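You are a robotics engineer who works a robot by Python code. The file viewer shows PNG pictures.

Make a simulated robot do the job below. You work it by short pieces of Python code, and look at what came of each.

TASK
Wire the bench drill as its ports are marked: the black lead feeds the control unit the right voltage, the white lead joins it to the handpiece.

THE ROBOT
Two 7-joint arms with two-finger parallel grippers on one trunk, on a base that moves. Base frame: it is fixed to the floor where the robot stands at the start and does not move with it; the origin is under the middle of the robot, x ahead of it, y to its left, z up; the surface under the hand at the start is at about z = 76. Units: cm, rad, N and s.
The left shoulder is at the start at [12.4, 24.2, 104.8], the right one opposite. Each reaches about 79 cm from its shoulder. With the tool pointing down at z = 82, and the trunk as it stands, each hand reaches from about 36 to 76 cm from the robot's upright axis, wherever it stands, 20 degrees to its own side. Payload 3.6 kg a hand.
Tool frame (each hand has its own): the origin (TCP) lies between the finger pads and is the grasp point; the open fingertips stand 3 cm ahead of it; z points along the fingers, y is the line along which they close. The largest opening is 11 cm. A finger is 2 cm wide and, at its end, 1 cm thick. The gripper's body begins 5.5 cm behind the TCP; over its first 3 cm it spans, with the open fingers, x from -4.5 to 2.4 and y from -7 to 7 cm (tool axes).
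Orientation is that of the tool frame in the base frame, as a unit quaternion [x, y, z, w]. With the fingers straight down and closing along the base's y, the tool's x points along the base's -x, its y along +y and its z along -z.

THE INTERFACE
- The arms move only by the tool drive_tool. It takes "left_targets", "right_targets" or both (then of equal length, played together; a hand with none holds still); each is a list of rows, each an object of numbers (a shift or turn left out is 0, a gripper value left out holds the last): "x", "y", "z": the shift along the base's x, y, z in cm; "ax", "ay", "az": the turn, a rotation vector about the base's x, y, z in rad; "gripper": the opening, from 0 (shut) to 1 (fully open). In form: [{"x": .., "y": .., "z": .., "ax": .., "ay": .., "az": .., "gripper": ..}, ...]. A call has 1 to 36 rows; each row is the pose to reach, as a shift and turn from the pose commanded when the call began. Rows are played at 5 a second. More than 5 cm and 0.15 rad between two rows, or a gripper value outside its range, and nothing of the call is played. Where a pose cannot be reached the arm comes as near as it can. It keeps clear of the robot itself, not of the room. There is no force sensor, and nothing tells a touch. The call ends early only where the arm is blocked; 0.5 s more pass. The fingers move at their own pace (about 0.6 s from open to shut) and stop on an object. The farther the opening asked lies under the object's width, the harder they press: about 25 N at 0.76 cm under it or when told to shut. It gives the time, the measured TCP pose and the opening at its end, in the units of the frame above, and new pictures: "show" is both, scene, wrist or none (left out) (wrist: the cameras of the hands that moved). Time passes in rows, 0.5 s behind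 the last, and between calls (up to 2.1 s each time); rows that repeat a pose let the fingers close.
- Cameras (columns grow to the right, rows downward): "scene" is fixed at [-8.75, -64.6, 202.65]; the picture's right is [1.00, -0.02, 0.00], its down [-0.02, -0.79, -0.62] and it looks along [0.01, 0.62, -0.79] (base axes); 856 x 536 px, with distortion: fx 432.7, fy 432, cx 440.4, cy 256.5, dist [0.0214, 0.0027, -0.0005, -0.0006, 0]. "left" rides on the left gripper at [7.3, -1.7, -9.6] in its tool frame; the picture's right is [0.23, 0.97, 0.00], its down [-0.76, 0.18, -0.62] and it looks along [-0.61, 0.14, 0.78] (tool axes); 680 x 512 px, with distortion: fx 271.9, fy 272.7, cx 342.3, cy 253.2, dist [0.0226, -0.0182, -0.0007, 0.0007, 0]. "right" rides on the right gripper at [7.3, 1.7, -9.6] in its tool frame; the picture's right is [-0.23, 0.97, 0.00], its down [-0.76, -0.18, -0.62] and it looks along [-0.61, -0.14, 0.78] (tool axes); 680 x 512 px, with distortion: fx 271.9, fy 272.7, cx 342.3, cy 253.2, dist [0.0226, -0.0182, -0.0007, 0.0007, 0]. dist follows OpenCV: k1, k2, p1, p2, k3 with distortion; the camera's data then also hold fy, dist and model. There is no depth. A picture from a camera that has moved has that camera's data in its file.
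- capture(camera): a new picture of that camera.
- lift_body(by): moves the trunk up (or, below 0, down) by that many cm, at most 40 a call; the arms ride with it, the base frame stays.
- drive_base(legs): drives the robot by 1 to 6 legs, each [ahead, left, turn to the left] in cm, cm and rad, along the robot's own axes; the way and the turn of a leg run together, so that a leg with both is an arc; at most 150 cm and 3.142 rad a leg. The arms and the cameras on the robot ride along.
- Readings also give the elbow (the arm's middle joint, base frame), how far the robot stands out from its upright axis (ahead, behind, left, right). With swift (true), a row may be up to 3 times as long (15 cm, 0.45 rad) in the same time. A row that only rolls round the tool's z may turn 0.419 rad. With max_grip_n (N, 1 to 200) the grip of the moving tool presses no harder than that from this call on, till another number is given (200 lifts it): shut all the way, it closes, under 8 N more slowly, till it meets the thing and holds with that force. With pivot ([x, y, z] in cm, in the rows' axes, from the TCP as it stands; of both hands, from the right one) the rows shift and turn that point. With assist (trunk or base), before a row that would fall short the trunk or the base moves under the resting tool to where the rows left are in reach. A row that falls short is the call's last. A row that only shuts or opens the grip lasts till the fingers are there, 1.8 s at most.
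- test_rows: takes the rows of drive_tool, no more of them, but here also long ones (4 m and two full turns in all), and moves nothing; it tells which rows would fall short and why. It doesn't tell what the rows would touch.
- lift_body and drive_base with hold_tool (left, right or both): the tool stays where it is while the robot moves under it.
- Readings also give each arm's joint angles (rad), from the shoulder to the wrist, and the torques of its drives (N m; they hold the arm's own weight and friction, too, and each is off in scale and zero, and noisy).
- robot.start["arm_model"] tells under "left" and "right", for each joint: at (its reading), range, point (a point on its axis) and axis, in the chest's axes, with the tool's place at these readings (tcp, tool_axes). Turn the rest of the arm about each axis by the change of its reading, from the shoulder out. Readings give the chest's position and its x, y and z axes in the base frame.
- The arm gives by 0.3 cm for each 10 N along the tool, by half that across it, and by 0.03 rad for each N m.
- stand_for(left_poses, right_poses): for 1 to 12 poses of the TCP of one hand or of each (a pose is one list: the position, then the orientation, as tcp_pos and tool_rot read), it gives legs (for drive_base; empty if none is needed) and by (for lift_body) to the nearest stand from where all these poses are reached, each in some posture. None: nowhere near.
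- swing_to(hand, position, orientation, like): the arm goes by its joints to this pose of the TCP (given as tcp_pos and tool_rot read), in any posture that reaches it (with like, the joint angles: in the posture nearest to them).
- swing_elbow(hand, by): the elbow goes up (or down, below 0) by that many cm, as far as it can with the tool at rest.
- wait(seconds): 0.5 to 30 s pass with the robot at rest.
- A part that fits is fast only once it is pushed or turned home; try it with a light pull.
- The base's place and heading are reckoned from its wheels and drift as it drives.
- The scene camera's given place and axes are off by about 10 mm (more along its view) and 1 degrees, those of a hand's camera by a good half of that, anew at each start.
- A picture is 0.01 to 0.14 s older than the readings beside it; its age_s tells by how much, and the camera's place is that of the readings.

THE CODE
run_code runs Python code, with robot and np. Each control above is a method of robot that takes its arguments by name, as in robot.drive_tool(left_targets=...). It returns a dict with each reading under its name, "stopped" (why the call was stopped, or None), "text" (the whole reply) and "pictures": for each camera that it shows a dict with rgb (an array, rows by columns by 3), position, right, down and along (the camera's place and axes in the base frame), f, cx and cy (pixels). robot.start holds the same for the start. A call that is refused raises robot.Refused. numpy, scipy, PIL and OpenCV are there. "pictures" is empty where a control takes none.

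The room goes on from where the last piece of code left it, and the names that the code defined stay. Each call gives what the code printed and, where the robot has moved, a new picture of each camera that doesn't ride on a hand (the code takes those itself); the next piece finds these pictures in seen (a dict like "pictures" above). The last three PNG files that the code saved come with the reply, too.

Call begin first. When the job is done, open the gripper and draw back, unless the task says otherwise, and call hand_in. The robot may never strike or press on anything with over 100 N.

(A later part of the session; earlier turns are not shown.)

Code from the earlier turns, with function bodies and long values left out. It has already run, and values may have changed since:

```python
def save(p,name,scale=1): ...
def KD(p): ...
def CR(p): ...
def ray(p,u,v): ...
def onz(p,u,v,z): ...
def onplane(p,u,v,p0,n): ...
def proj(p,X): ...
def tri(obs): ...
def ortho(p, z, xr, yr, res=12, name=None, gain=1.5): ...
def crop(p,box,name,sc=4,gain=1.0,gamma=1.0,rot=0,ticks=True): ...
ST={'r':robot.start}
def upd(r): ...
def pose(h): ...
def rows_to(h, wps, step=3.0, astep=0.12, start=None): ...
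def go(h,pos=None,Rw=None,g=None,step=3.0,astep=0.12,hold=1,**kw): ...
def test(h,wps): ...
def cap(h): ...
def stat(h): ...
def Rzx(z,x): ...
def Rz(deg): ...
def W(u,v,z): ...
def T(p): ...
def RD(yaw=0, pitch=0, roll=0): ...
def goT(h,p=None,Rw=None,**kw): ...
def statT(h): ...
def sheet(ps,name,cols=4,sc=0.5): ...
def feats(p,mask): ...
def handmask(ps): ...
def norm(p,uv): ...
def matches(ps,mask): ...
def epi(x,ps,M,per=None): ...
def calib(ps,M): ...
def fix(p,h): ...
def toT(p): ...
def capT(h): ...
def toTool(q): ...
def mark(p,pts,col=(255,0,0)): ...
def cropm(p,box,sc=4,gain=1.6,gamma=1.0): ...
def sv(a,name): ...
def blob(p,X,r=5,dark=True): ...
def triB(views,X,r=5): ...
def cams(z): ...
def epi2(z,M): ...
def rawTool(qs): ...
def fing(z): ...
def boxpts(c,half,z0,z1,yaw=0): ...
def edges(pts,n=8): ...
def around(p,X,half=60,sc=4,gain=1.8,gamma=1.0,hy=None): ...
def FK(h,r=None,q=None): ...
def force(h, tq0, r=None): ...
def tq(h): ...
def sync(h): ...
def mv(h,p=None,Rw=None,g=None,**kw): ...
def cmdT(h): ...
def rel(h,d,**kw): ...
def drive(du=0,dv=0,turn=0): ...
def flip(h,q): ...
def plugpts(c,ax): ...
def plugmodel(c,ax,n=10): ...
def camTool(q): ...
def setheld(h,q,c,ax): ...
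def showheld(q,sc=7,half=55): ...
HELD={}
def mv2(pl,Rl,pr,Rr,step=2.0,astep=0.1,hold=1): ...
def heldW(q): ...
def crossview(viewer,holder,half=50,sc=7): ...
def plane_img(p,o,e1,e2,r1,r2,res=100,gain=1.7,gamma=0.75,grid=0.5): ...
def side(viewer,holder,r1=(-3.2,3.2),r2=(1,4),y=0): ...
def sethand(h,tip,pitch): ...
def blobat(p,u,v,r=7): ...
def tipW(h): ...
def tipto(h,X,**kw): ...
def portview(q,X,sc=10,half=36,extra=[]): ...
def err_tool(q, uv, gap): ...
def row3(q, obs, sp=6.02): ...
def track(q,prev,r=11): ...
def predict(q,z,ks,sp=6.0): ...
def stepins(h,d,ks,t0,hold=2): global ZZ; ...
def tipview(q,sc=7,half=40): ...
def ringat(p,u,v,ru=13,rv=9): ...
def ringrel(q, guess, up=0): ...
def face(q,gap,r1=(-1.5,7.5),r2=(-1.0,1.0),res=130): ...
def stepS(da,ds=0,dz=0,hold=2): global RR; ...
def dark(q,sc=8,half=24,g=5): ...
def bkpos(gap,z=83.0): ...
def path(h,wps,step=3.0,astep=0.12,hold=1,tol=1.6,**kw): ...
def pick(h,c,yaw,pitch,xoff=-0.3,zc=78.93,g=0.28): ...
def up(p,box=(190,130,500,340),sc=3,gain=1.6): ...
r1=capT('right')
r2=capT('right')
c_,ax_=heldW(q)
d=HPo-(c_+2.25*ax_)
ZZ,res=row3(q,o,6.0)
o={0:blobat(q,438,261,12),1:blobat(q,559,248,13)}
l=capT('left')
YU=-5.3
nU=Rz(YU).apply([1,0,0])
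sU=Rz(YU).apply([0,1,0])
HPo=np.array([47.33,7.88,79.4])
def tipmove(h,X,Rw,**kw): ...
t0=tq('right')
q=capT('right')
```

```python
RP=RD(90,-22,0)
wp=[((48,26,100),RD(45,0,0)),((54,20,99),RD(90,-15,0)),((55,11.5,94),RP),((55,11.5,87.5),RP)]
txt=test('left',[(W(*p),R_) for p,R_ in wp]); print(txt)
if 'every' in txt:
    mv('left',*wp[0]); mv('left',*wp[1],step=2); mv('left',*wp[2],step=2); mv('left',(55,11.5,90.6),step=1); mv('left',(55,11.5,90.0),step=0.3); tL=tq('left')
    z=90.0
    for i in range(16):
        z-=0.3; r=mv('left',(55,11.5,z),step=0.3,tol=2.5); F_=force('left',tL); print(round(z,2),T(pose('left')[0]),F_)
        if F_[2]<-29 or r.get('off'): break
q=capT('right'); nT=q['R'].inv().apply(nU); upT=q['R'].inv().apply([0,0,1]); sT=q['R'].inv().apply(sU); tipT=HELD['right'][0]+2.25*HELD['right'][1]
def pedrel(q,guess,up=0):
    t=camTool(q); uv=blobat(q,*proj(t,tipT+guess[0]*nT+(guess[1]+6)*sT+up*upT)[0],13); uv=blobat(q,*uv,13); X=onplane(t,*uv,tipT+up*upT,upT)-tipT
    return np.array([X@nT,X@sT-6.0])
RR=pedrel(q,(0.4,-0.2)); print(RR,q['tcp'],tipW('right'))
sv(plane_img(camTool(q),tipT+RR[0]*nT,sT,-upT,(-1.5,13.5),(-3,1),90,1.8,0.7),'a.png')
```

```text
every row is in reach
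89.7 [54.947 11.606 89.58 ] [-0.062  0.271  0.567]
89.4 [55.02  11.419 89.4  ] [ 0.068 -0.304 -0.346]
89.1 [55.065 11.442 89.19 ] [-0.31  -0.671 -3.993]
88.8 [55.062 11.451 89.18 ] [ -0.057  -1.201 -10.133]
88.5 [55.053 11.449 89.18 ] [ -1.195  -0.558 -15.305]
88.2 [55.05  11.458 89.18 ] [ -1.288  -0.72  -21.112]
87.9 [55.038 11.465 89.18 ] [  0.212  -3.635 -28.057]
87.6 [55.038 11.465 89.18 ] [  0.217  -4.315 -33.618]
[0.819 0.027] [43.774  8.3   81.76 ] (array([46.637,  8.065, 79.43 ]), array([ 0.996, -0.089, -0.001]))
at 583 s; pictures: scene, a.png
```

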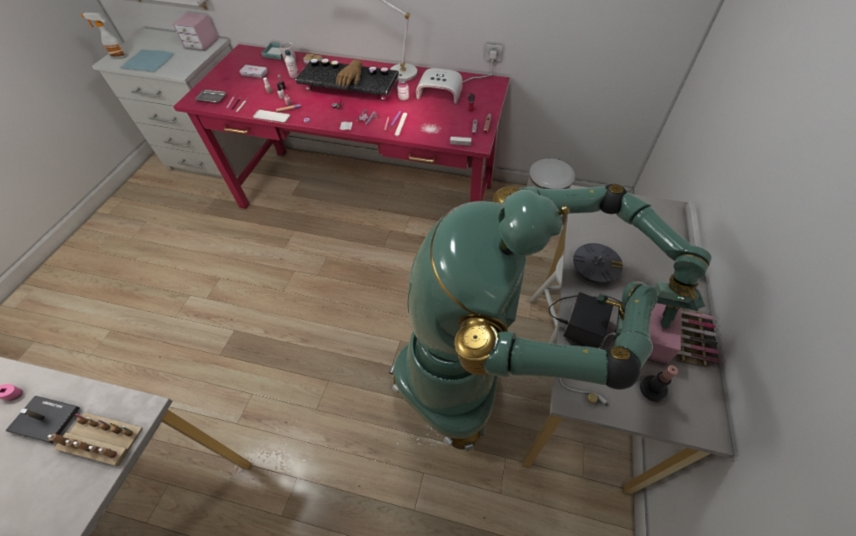

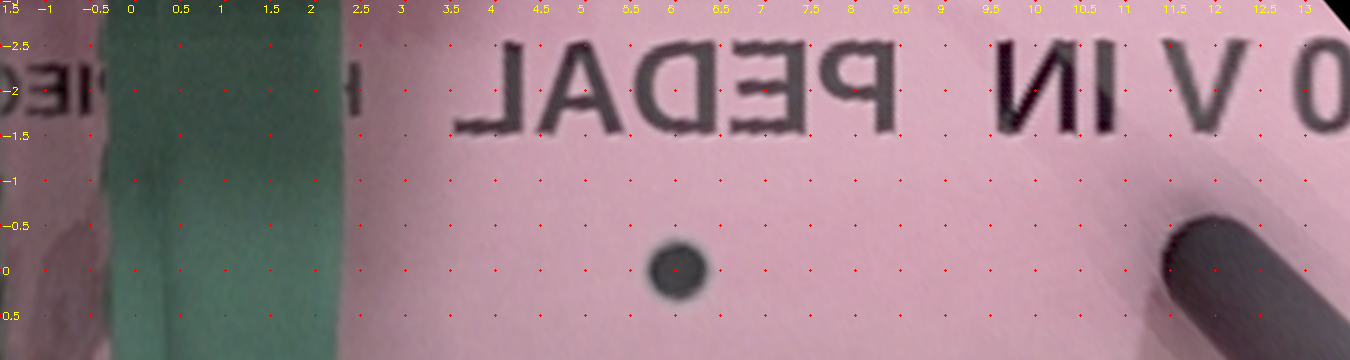

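```python
def stepU(da,ds=0,dz=0,hold=2):
    global RR
    rel('right',da*nU+ds*sU+[0,0,dz],step=0.15,hold=hold); q=capT('right'); RR=pedrel(q,(RR[0]-da*0.7,RR[1])); F_=force('right',t0); F_=np.array([F_@nU,F_@sU,F_[2]])
    print('tcp',np.array([q['tcp']@nU,q['tcp']@sU,q['tcp'][2]]),'hole',RR,'F',F_,'open',q['open']); return q,F_
q,F_=stepU(0.3); q,F_=stepU(0.2,float(np.clip(RR[1]*0.7,-.1,.1))); t0=tq('right'); F_*=0; V=[q]
for i in range(13):
    q,F_=stepU(0.17,float(np.clip(-F_[1]*0.012+(RR[1]*0.5 if RR[0]>0.1 else 0),-.06,.06)),float(np.clip(-F_[2]*0.018,-.06,.06))); V.append(q)
    if F_[0]>16 or (F_[0]>6 and RR[0]>-0.1): break
sv(np.hstack([tipview(q,6,34) for q in [V[0]]+V[-3:]]),'a.png')
```

```text
tcp [43.379 12.189 81.73 ] hole [0.482 0.063] F [1.001 0.042 0.111] open 1.11
tcp [43.476 12.3   81.64 ] hole [0.275 0.052] F [ 0.394 -0.196  1.798] open 1.11
tcp [43.776 12.297 81.83 ] hole [ 0.069 -0.015] F [ 0.587 -0.802 -0.508] open 1.11
tcp [43.802 12.285 81.75 ] hole [-0.059 -0.015] F [ 2.077  1.072 -0.948] open 1.11
tcp [43.851 12.186 81.82 ] hole [-0.156 -0.015] F [3.641 0.429 0.829] open 1.11
tcp [44.016 12.398 81.91 ] hole [-0.268 -0.013] F [ 5.459  1.557 -0.947] open 1.11
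tcp [44.07  12.397 81.92 ] hole [-0.313 -0.014] F [6.72  1.603 0.722] open 1.11
tcp [44.094 12.278 81.77 ] hole [-0.399 -0.014] F [ 9.159  0.632 -0.841] open 1.11
tcp [44.309 12.274 81.82 ] hole [-0.457 -0.015] F [10.768  1.265  0.612] open 1.11
tcp [44.522 12.248 81.67 ] hole [-0.777 -0.016] F [ 8.111  0.418 -0.79 ] open 1.11
tcp [44.626 12.341 81.88 ] hole [-0.849 -0.018] F [ 9.713  0.758 -1.132] open 1.11
tcp [44.638 12.367 81.89 ] hole [-0.841 -0.   ] F [14.641  0.269 -0.998] open 1.11
tcp [44.65  12.361 81.89 ] hole [-0.834 -0.003] F [18.634  2.729 -1.729] open 1.11
at 595 s; pictures: scene, a.png
```

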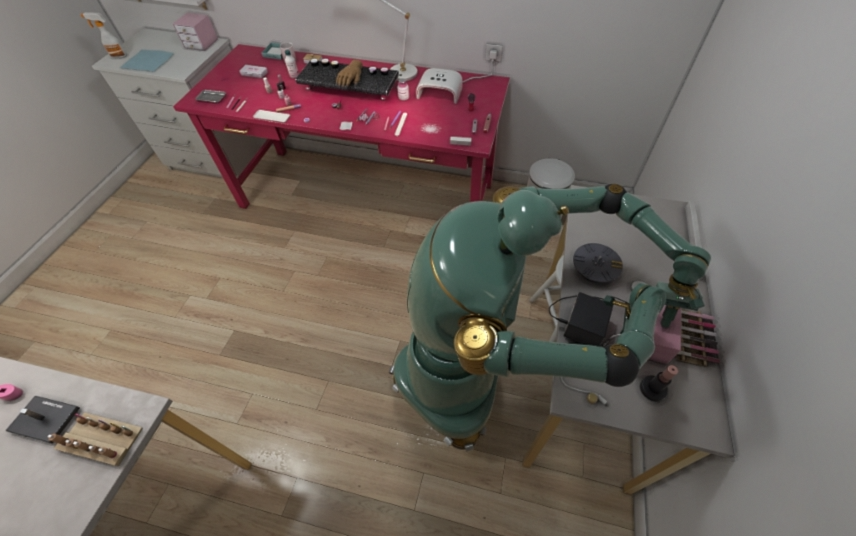

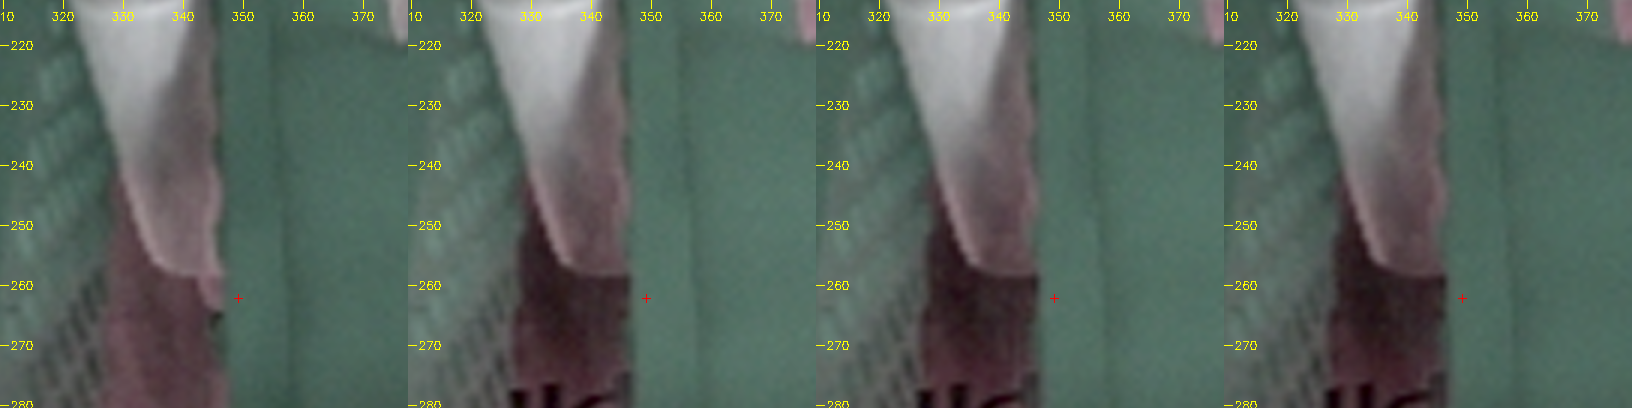

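```python
for d in (-0.4,-0.25,-0.15,-0.1,-0.1,-0.1,-0.1):
    q,F_=stepU(d)
    if F_[0]<-5: break
for d in (0.3,0.25,0.2,0.15,0.15):
    q,F_=stepU(d)
    if F_[0]>11: break
stepU(-0.35)
mv('right',g=0.25,hold=4); a=capT('right'); Php=heldW(a)[0]; print(Php)
rel('right',-0.5*nU+[0,0,3],step=1); rel('right',(0,0,7),step=1.5)
mv('left',(55,11.5,89.3),step=0.5); mv('left',(55,13,98),step=2); mv('left',(48,26,102),RD(45,0,0),step=2.5)
mv('right',(51,5,93),RD(YU,0,10),g=0.8,step=1.5,hold=2); c=capT('right')
sv(np.hstack([around(x,Php+nU,45,6,1.7,0.8) for x in (a,c)]),'a.png')
mv('right',(43,-4,98),RD(-15,0,0),g=1,step=2,hold=2); b=capT('right')
sv(ortho(b,76.4,(24,62),(-20,12),22,gain=1.6),'b.png')
```

```text
tcp [44.635 12.345 81.87 ] hole [-0.838 -0.01 ] F [10.642 -1.465 -0.387] open 1.11
tcp [44.622 12.351 81.86 ] hole [-0.85 -0.01] F [ 5.073  0.308 -0.646] open 1.11
tcp [44.613 12.347 81.86 ] hole [-0.848 -0.011] F [ 0.347 -2.744  2.546] open 1.11
tcp [44.604 12.344 81.85 ] hole [-0.854 -0.012] F [-2.477 -2.284  2.727] open 1.11
tcp [44.585 12.336 81.84 ] hole [-0.852 -0.013] F [-6.544 -4.651  3.915] open 1.11
tcp [44.604 12.344 81.86 ] hole [-0.847 -0.009] F [ 2.37  -1.686  2.272] open 1.11
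tcp [44.632 12.354 81.88 ] hole [-0.852 -0.008] F [10.22   0.427 -0.607] open 1.11
tcp [44.645 12.348 81.89 ] hole [-0.844 -0.008] F [12.777 -1.167  1.653] open 1.11
tcp [44.622 12.351 81.87 ] hole [-0.86  -0.009] F [ 5.16  -0.179  0.06 ] open 1.11
[46.372  7.968 79.422]
at 617 s; pictures: scene, a.png, b.png
```

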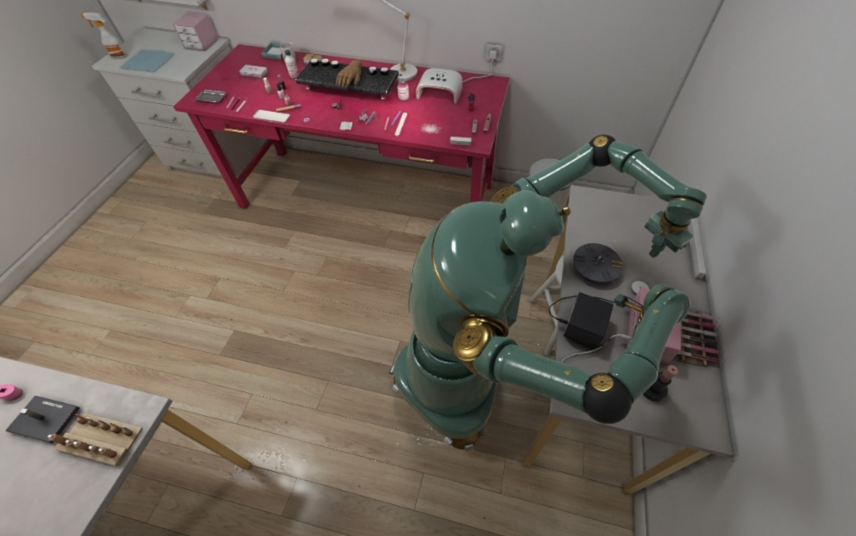

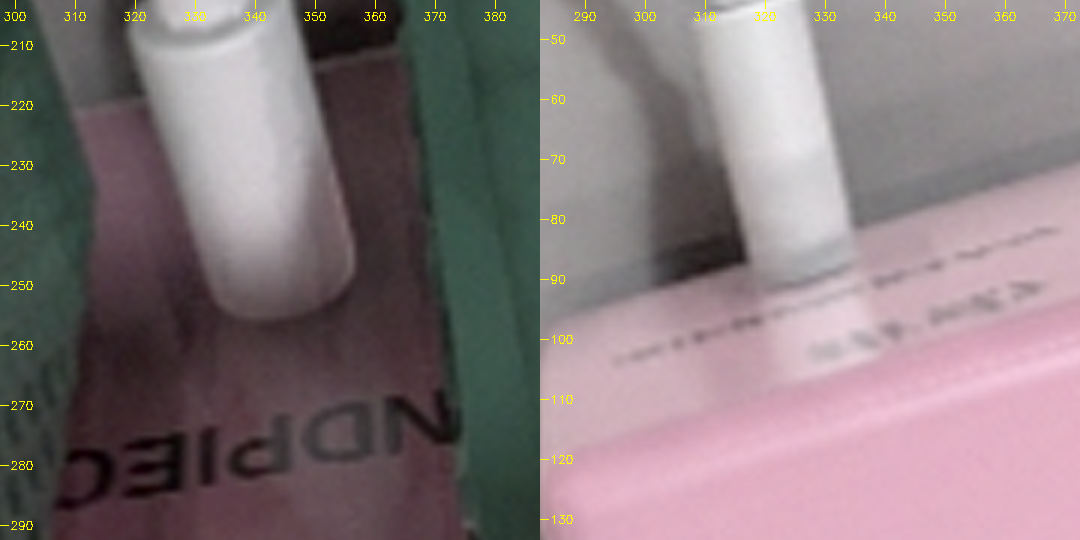

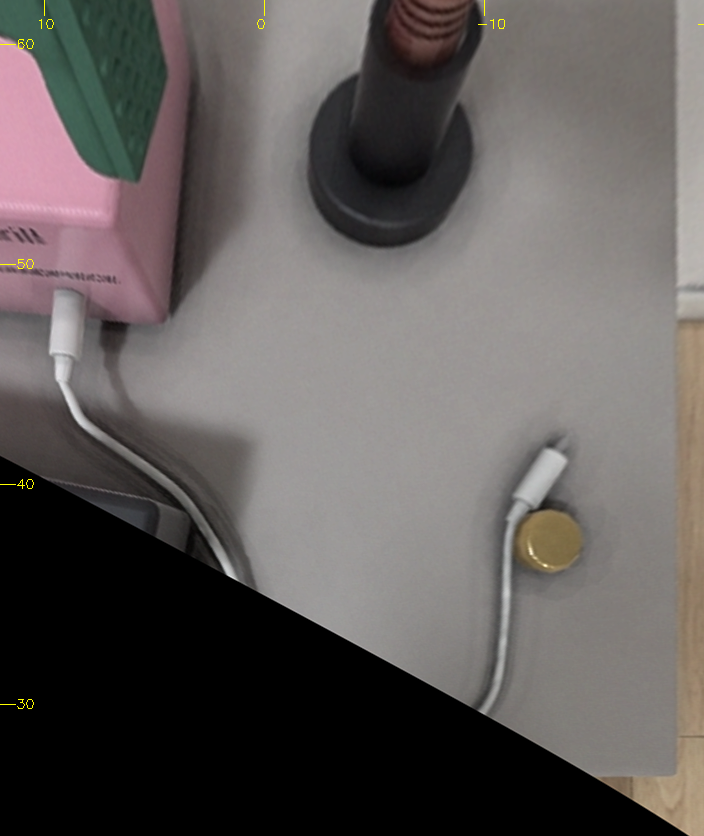

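```python
mv('right',(35,-9,92),RD(-5,0,0),step=2,hold=2); b=capT('right')
sv(ortho(b,76.2,(22,48),(-19,7),34,gain=1.6),'b.png')
```

```text
at 619 s; pictures: scene, b.png
```

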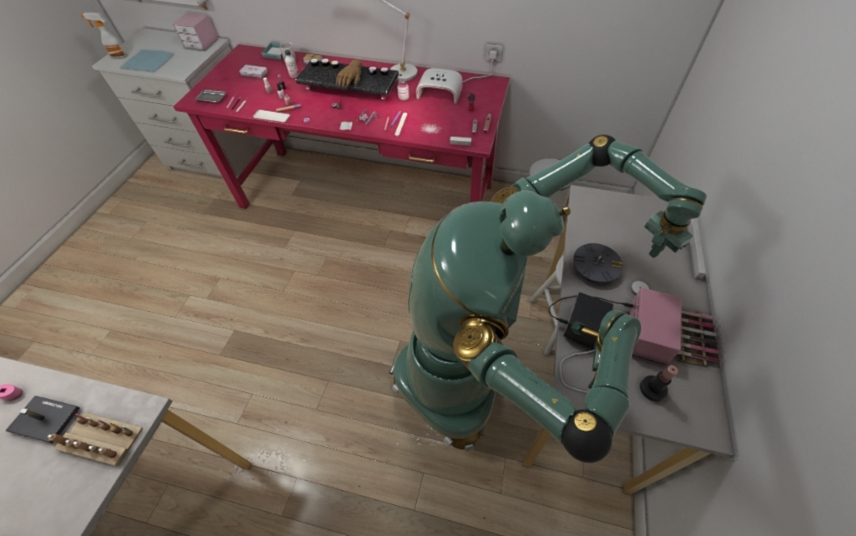

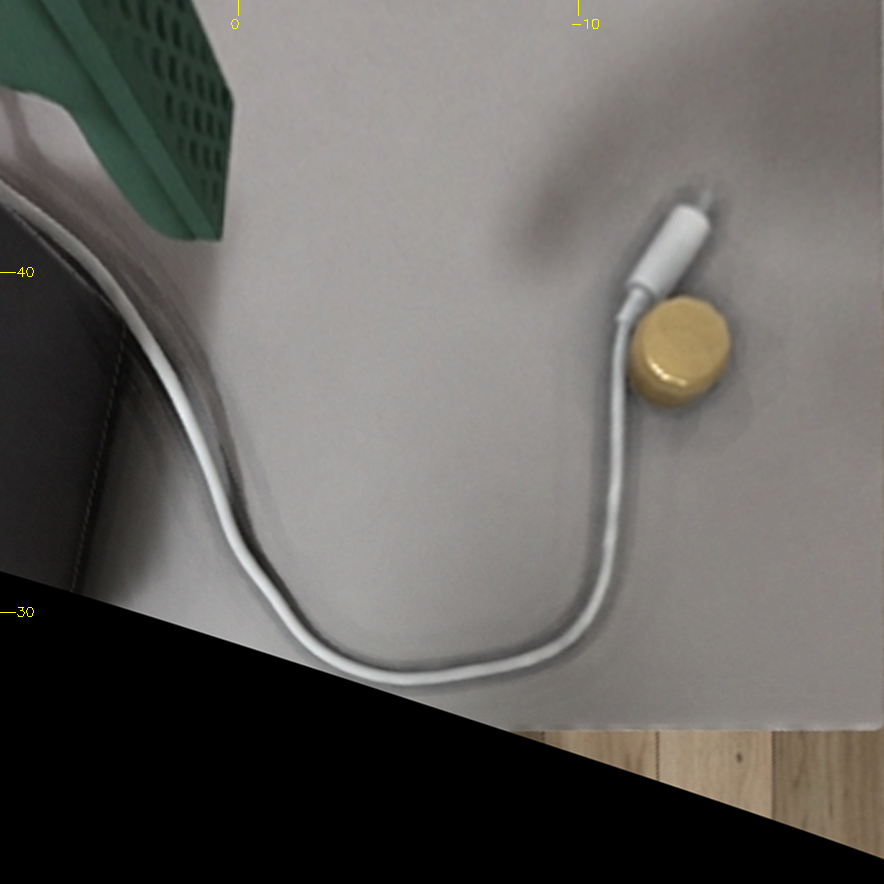

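```python
mv('right',(33.4,-11.1,81),RD(0,0,0),g=0.2,step=1.5,hold=2); print(T(pose('right')[0])); mv('right',(33.4,-11.1,79.6),step=0.5); t0=tq('right')
for z in (79.25,79.1,78.98,78.86):
    mv('right',(33.4,-11.1,z),step=0.2); F_=force('right',t0)
    if F_[2]<-1.8: break
print(z,F_); rel('right',(0,0,0.08))
mv('right',g=0,hold=7,max_grip_n=8); print(ST['r']['right_opening'])
rel('right',(0,0,0.3),step=0.3); a=capT('right')
mv('right',(36.8,-6.3,cmdT('right')[2]),RD(8,0,0),step=0.4,astep=0.03); rel('right',(0,0,-0.2))
mv('right',g=0.2,hold=4,max_grip_n=200); rel('right',(0,0,3),step=1); mv('right',(40,-7,88),RD(-10,0,0),g=0.8,step=1.5); upd(robot.wait(seconds=3)); b=capT('right')
sv(ortho(b,76.4,(26,52),(-19,7),34,gain=1.6),'b.png')
```

```text
[ 33.285 -11.13   81.07 ]
78.86 [-1.412  0.202 -1.089]
0.35
at 641 s; pictures: scene, b.png
```

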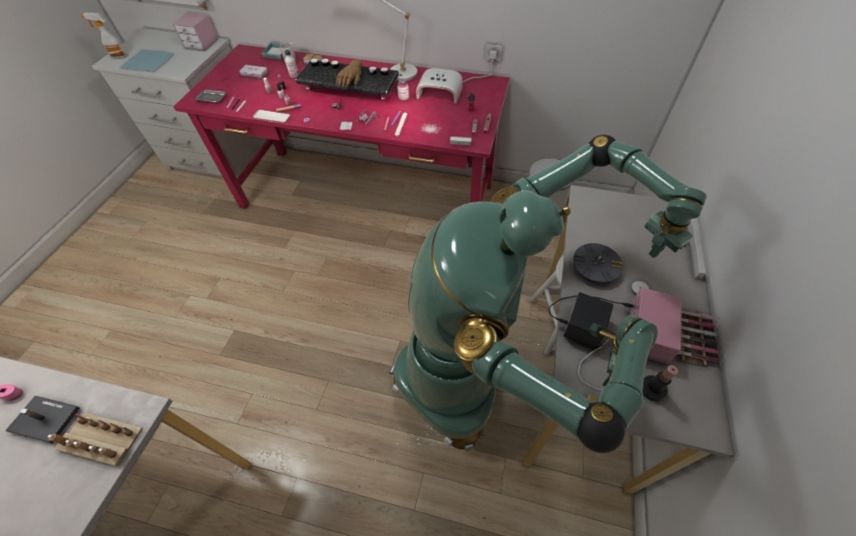

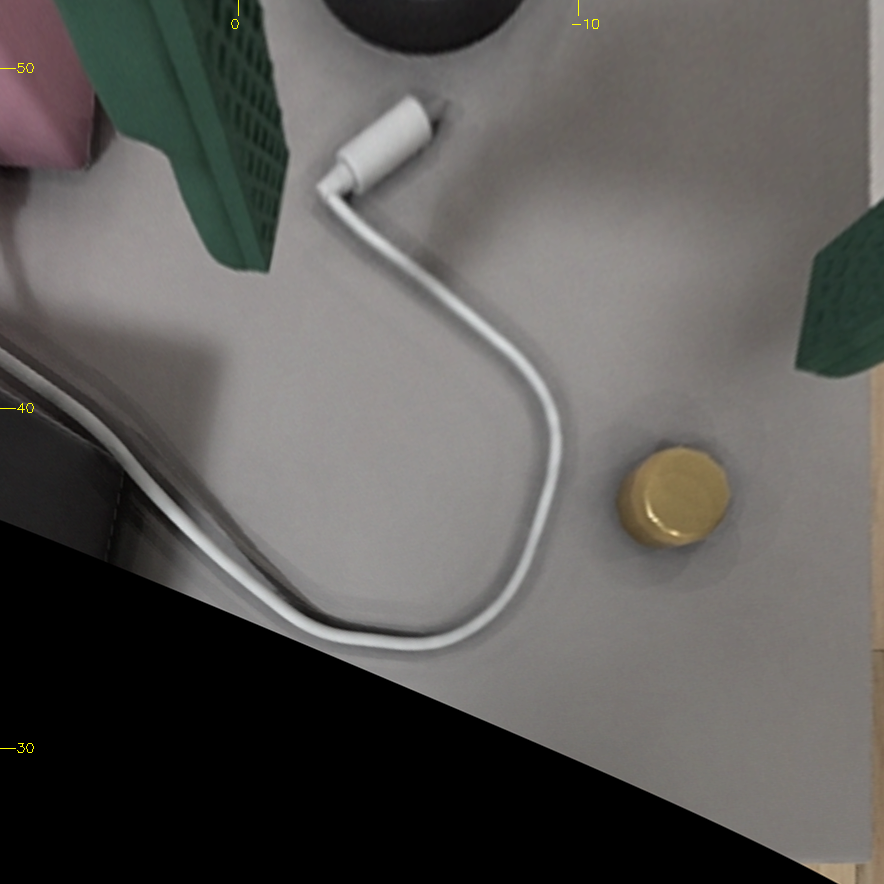

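```python
def pinch(c,yaw,g=0.24):
    mv('right',(c[0],c[1],84),RD(yaw,0,0),g=g,step=1.5); r=mv('right',(c[0],c[1],80.5),step=1,hold=2); print(T(pose('right')[0]),ST['r']['right_joint angles']); assert not r.get('off')
    mv('right',(c[0],c[1],79.6),step=0.5); t0=tq('right')
    for z in (79.25,79.1,78.98,78.86):
        mv('right',(c[0],c[1],z),step=0.2); F_=force('right',t0)
        if F_[2]<-1.8: break
    print(z,F_); rel('right',(0,0,0.06)); mv('right',g=0,hold=7,max_grip_n=8); print(ST['r']['right_opening'])
print(test('right',[(W(42.7,-6.8,84),RD(35,0,0)),(W(42.7,-6.8,79),RD(35,0,0))]))
pinch((42.7,-6.8),35)
rel('right',(0,0,0.3),step=0.3)
mv('right',(41.3,-9.3,cmdT('right')[2]),RD(15,0,0),step=0.3,astep=0.03); a=capT('right')
sv(ortho(a,76.4,(34,56),(-19,3),34,gain=1.6),'b.png')
```

```text
every row is in reach
[42.589 -6.848 80.69 ] [2.096, 0.506, -2.023, 1.847, -1.855, 1.407, -2.89]
79.25 [-0.271  0.084 -2.253]
0.0
at 659 s; pictures: scene, b.png
```

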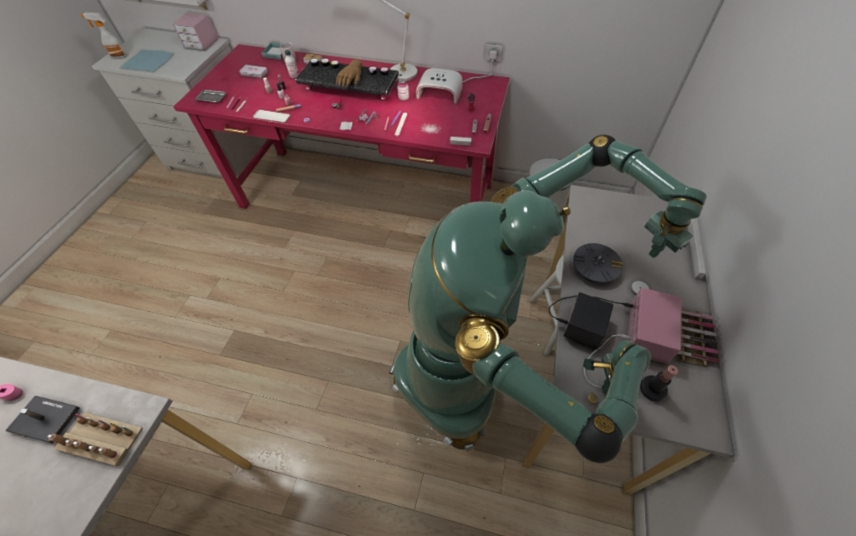

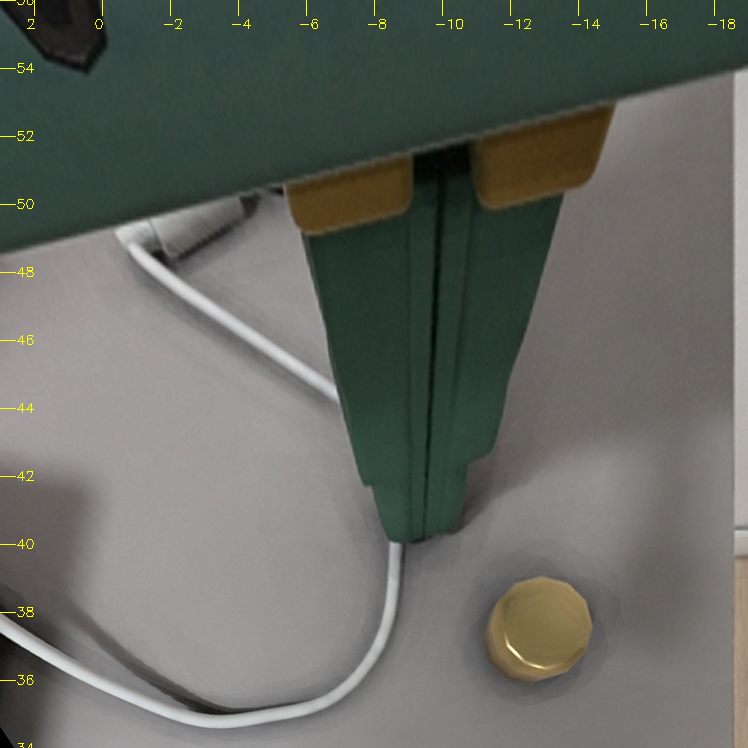

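```python
print(statT('right'))
print(cmdT('right'))
```

```text
right pT [41.279 -9.307 79.61 ] x [-0.966 -0.26   0.   ] y [-0.26   0.966  0.006] z [-0.002  0.006 -1.   ] open 0.0 
  q [2.073, 0.597, -2.026, 1.934, -1.923, 1.41, -2.527] tq [14.69, -0.45, 6.05, -0.53, 0.01, 0.06, 0.05] elbT [ 30.824 -34.248 108.9  ]
None
[41.3  -9.3  79.61]
at 659 s; pictures: none, as the robot has not moved
```

```python
rel('right',(0,0,3),step=1.0)
mv('right',(40,-8,90),RD(0,0,0),g=0.3,step=1.5,hold=3,max_grip_n=200)
a=capT('right'); sv(a['rgb'],'a.png')
ortho(a,76.2,(30,60),(-18,12),res=26,name='b.png',gain=1.3)
statT('right')
```

```text
right pT [39.905 -7.872 90.12 ] x [-1.    -0.002 -0.003] y [-0.002  1.     0.006] z [ 0.003  0.006 -1.   ] open 3.31 
  q [2.278, 0.604, -1.925, 1.986, -1.773, 1.59, -2.334] tq [13.74, -1.21, 5.9, -1.86, 0.02, -0.02, 0.0] elbT [ 28.976 -34.397 114.86 ]
at 662 s; pictures: scene, a.png, b.png
```

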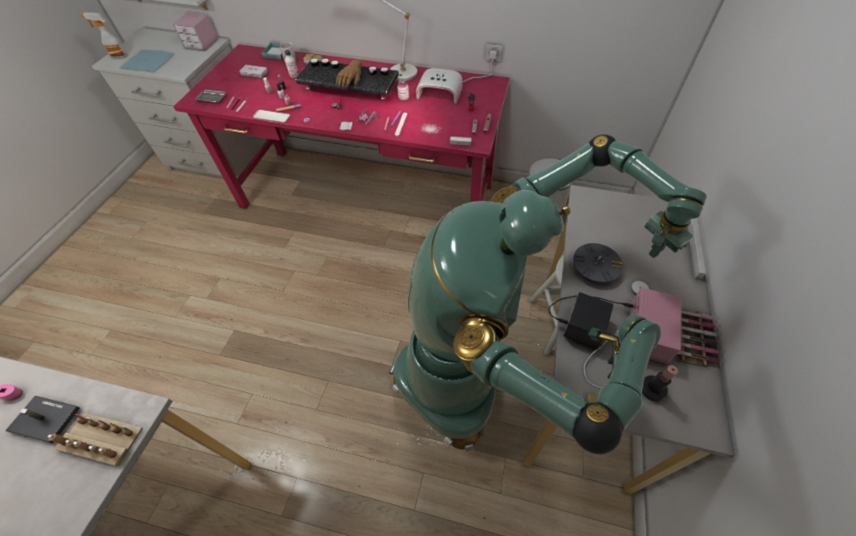

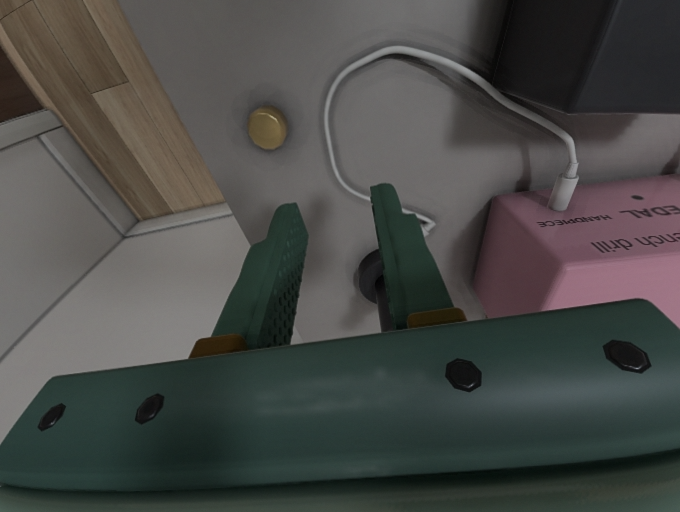

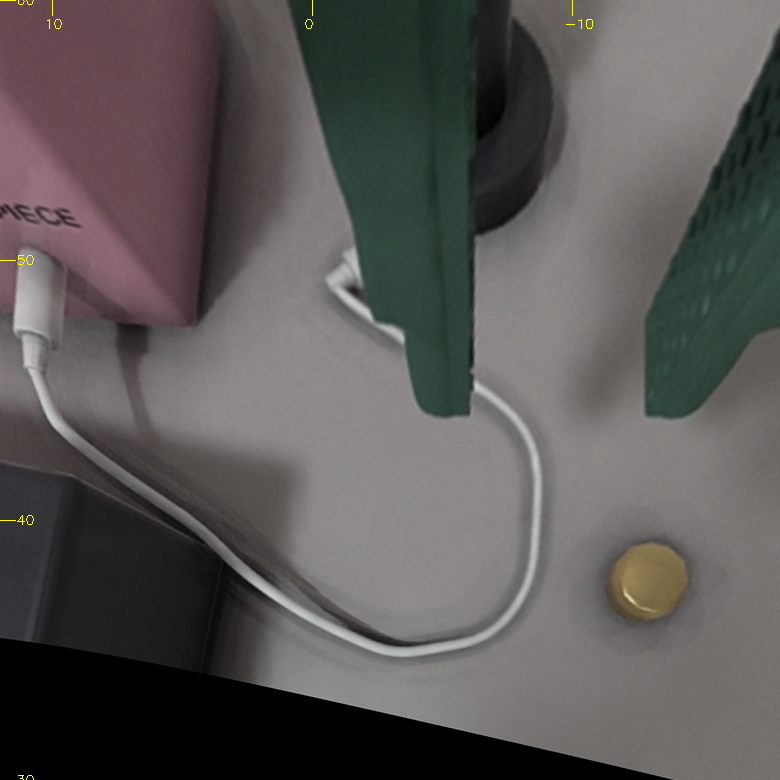

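```python
print(test('right',[(W(38,-14,95),RD(-40,0,0)),(W(38,-22,96),RD(-90,-20,0)),(W(40,-24,96),RD(-120,-55,0)),(W(43,-14,88),RD(-110,-75,0)),(W(48,-10,97),RD(-115,-90,0)),(W(53.4,-7.6,93),RD(-115,-90,0))]))
print(test('left',[(W(46,10,102),RD(50,0,0)),(W(44.7,-6.5,100),RD(50,3,0)),(W(44.7,-6.5,79),RD(50,3,0))]))
statT('left')
```

```text
every row is in reach
left hand would fall short: row 3, 4, 5, 6, 7 (row 3: the arm would meet the other arm; short by 2.1 cm and 0.0 rad; the last pose is in reach with the trunk moved by 10.0 cm; with assist the robot looks for a place from which the rows are in reach)
left pT [ 48.135  25.916 101.89 ] x [-0.707 -0.708 -0.003] y [-0.708  0.707  0.005] z [-0.001  0.006 -1.   ] open 0.0 
  q [2.409, 0.648, -1.854, 1.564, -1.817, 2.011, -2.145] tq [15.72, -1.79, 6.42, -2.53, 0.07, -0.1, 0.0] elbT [ 27.483  46.537 117.87 ]
at 662 s; pictures: scene
```

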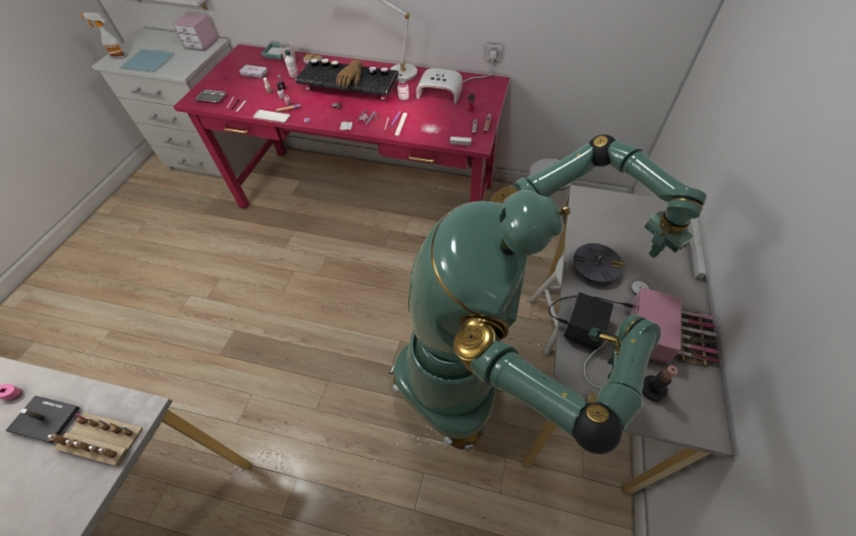

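```python
mv('right',(38,-10,96),RD(0,0,0),step=2)
path('right',[((38,-16,97),RD(-40,0,0),None),((38,-22,96),RD(-90,-20,0),None),((40,-24,94),RD(-110,-60,0),None)])
statT('right')
print(test('left',[(W(46,10,102),RD(50,0,0)),(W(44.7,-6.5,100),RD(50,3,0)),(W(44.7,-6.5,79),RD(50,3,0))]))
b=capT('right'); sv(b['rgb'],'a.png')
```

```text
right pT [ 39.952 -23.757  94.18 ] x [0.17  0.467 0.868] y [ 0.938 -0.346  0.002] z [ 0.301  0.814 -0.497] open 3.31 
  q [2.08, 1.548, -1.822, 2.025, -0.955, 1.004, -1.389] tq [7.23, -2.3, 6.39, 0.23, 0.48, -0.21, 0.02] elbT [  7.271 -49.756 104.73 ]
every row is in reach
at 668 s; pictures: scene, a.png
```

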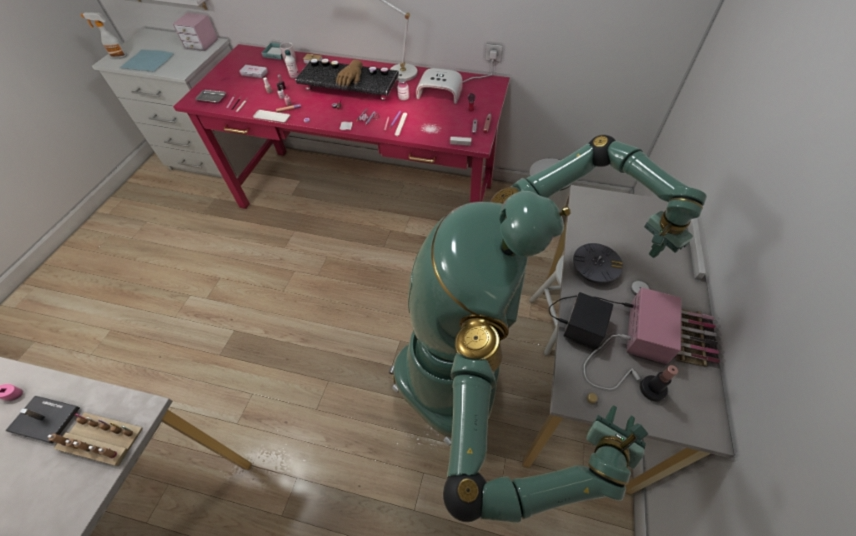

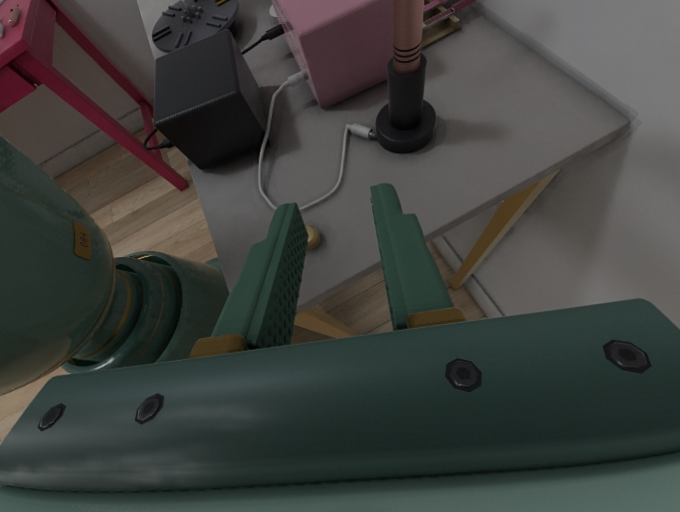

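```python
path('left',[((44,10,102),RD(50,0,0),0.24),((42.5,-5,98),RD(48,0,0),None),((42.5,-7,90),RD(48,3,0),None)],step=2.5,hold=2,max_grip_n=200)
statT('left')
a=capT('left'); b=capT('right'); sv(a['rgb'],'a.png')
i1=ortho(a,76.15,(36,56),(-14,4),res=30,gain=1.3); i2=ortho(b,76.15,(36,56),(-14,4),res=30,gain=1.3)
sv(np.hstack([i1,i2]),'b.png')
```

```text
left pT [42.478 -7.159 89.91 ] x [-0.668 -0.742 -0.052] y [-0.743  0.669  0.008] z [ 0.029  0.044 -0.999] open 2.61 
  q [2.122, -0.23, -1.763, 1.171, -1.838, 1.785, -1.491] tq [16.25, 2.38, 6.03, -2.02, 0.05, -0.13, 0.0] elbT [ 33.26   19.269 112.01 ]
at 672 s; pictures: scene, a.png, b.png
```

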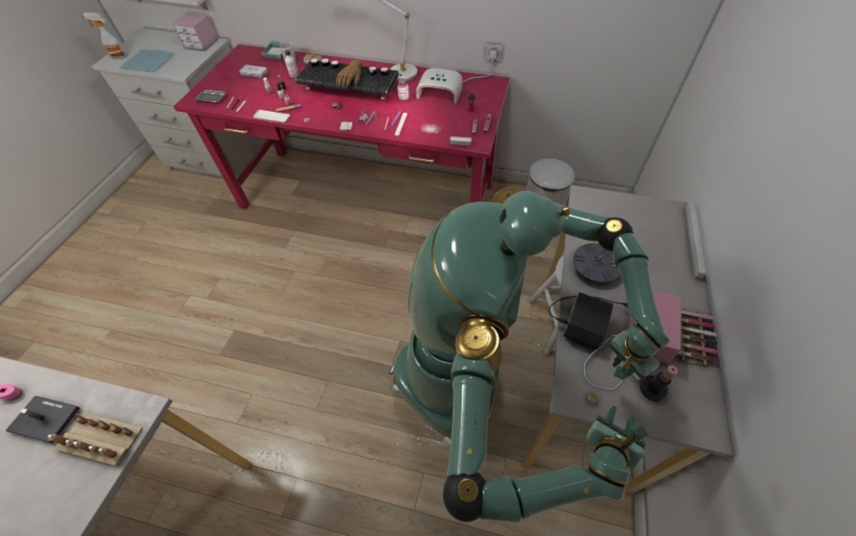

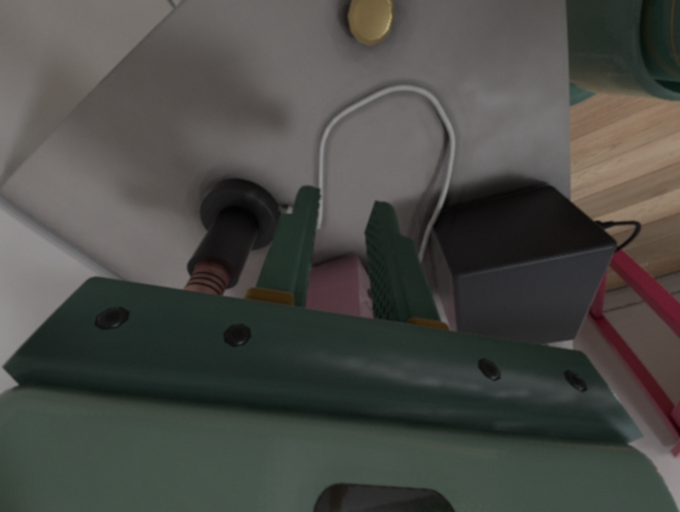

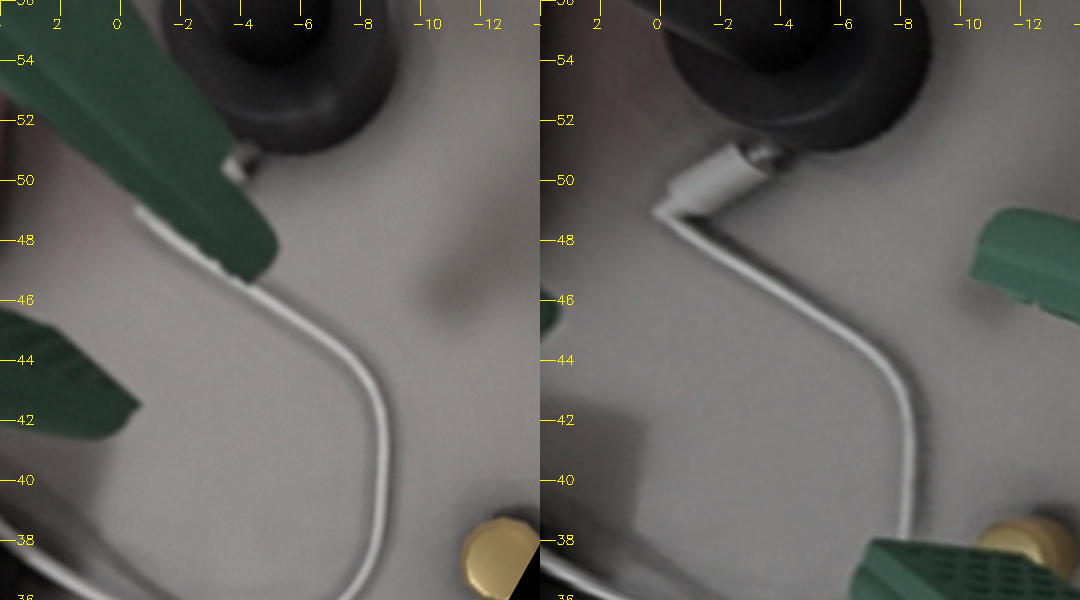

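```python
yaw=55; ax=Rz(yaw).apply([1,0,0]); PP=np.array([44.95,-6.4,0])-ax*3*np.sin(np.radians(6)); Rg=RD(yaw,6,0)
mv('left',PP+[0,0,87],Rg,g=0.2,step=1.2,hold=2); t0=tq('left')
mv('left',PP+[0,0,83],step=0.8,hold=2); print(force('left',t0))
mv('left',PP+[0,0,80.6],step=0.6,hold=2); print(force('left',t0)); statT('left')
a=capT('left'); b=capT('right'); sv(a['rgb'],'a.png'); sv(b['rgb'],'b.png')
sv(ortho(a,76.15,(40,52),(-12,0),res=45,gain=1.3),'c.png')
```

```text
[-0.415 -0.065 -0.472]
[-0.663 -0.065  0.142]
left pT [44.717 -6.776 80.61 ] x [-0.571 -0.814 -0.107] y [-0.819  0.574  0.008] z [ 0.055  0.092 -0.994] open 2.22 
  q [1.943, -0.295, -1.89, 1.033, -1.913, 1.669, -1.374] tq [16.75, 1.05, 5.42, -1.44, 0.0, -0.08, 0.04] elbT [ 33.678  17.652 105.91 ]
at 676 s; pictures: scene, a.png, b.png, c.png
```

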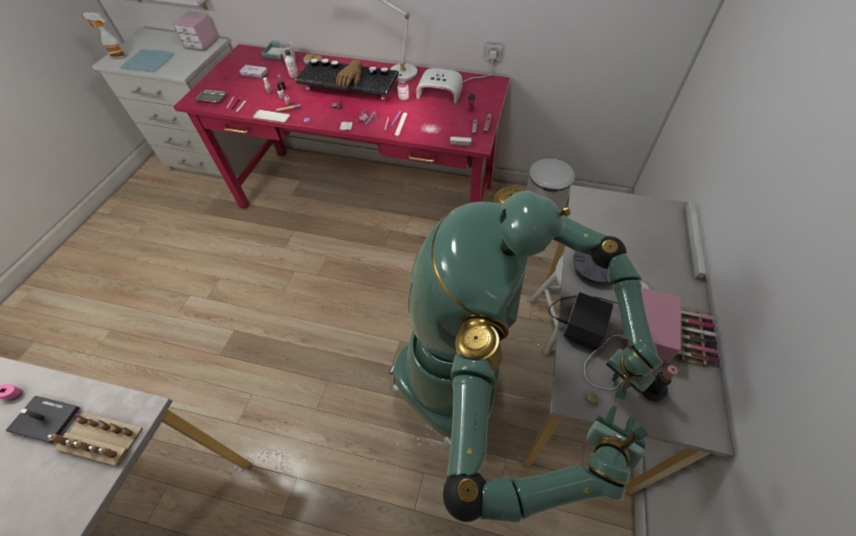

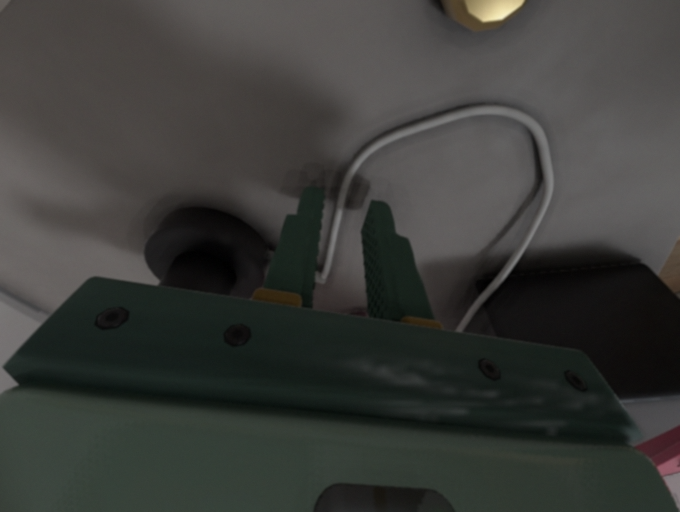

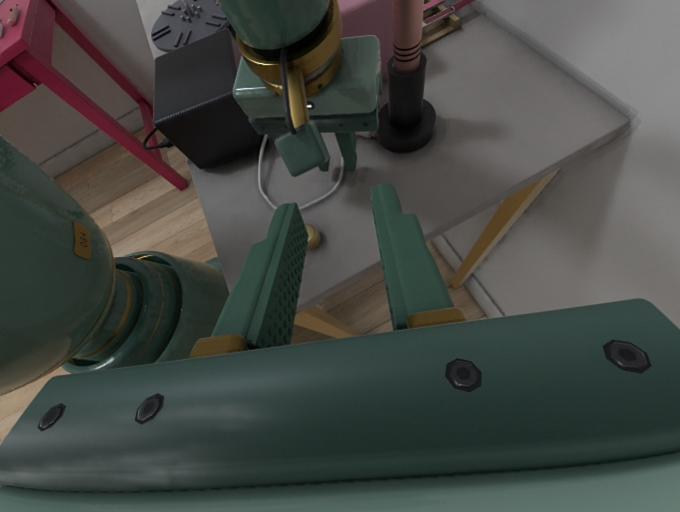

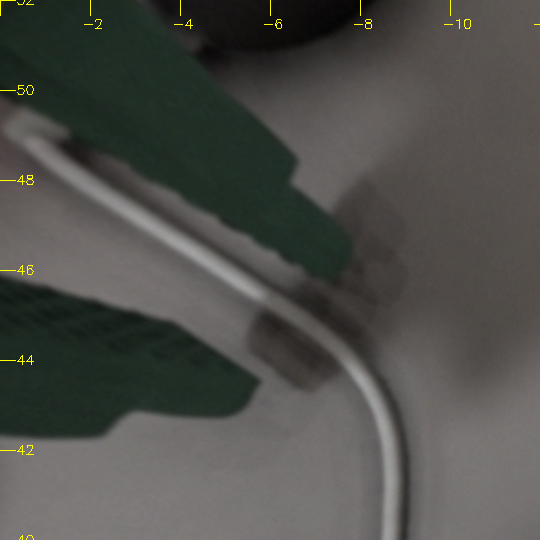

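```python
PP=PP+[0.05,0.03,0]
mv('left',PP+[0,0,79.7],step=0.3,hold=2); t0=tq('left')
for z in (79.35,79.2,79.08,78.97,78.87,78.78):
    mv('left',PP+[0,0,z],step=0.2,hold=2); F_=force('left',t0); print(z,T(pose('left')[0]),F_)
    if F_[2]<-3 and z<79.15: break
rel('left',(0,0,0.05)); mv('left',g=0.1,hold=3); mv('left',g=0,hold=7,max_grip_n=12); print(ST['r']['left_opening'],force('left',t0))
a=capT('left'); b=capT('right'); sv(a['rgb'],'a.png'); sv(b['rgb'],'b.png')
```

```text
79.35 [44.684 -6.619 79.3  ] [0.02  0.43  0.341]
79.2 [44.648 -6.713 79.22 ] [ 0.234 -0.121 -0.801]
79.08 [44.719 -6.672 79.1  ] [ 0.011  0.094 -0.185]
78.97 [44.732 -6.679 79.1  ] [ 0.982 -0.605 -4.051]
0.36 [-1.661  1.297 -3.85 ]
at 684 s; pictures: scene, a.png, b.png
```

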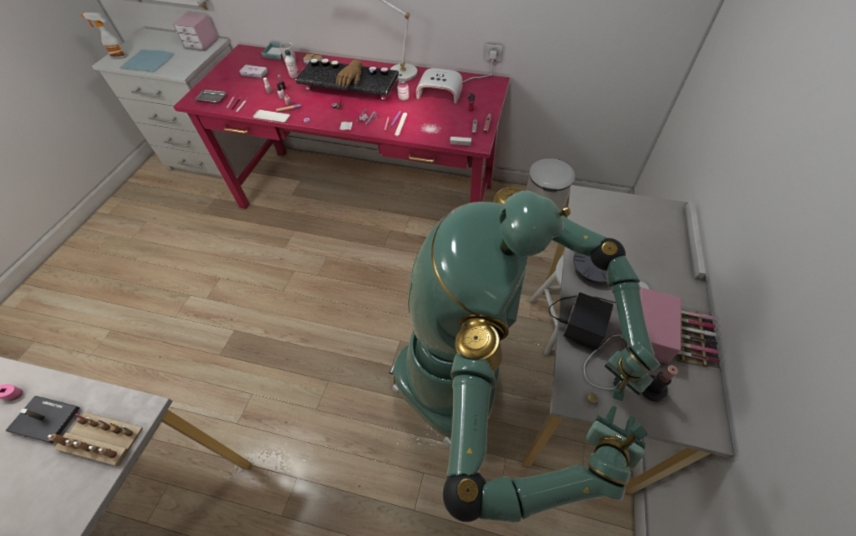

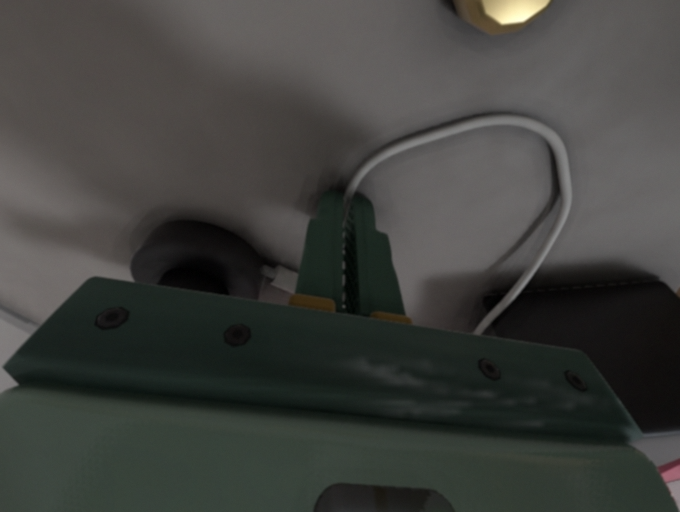

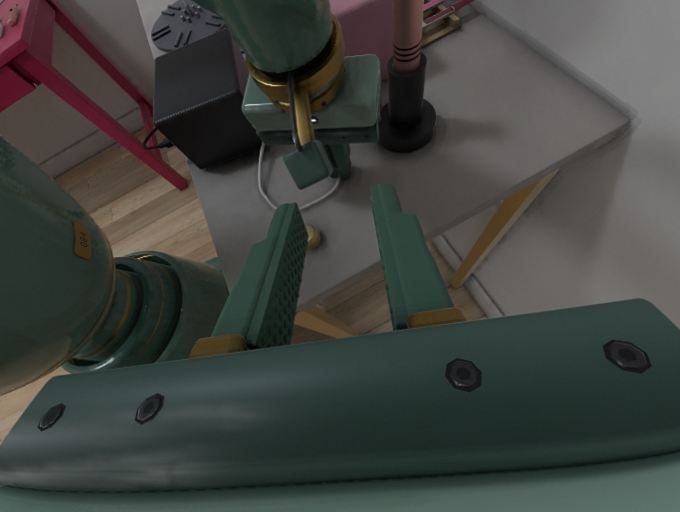

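```python
rel('left',(0,0,0.5),step=0.25,hold=1)
rel('left',(-3,0,0.5),step=0.5,hold=1); print(ST['r']['left_opening'])
mv('left',(40.5,-6,85),RD(30,3,0),step=0.6,astep=0.05,hold=2); print(ST['r']['left_opening'])
a=capT('left'); b=capT('right'); sv(a['rgb'],'a.png'); sv(b['rgb'],'b.png')
```

```text
0.36
0.36
at 689 s; pictures: scene, a.png, b.png
```

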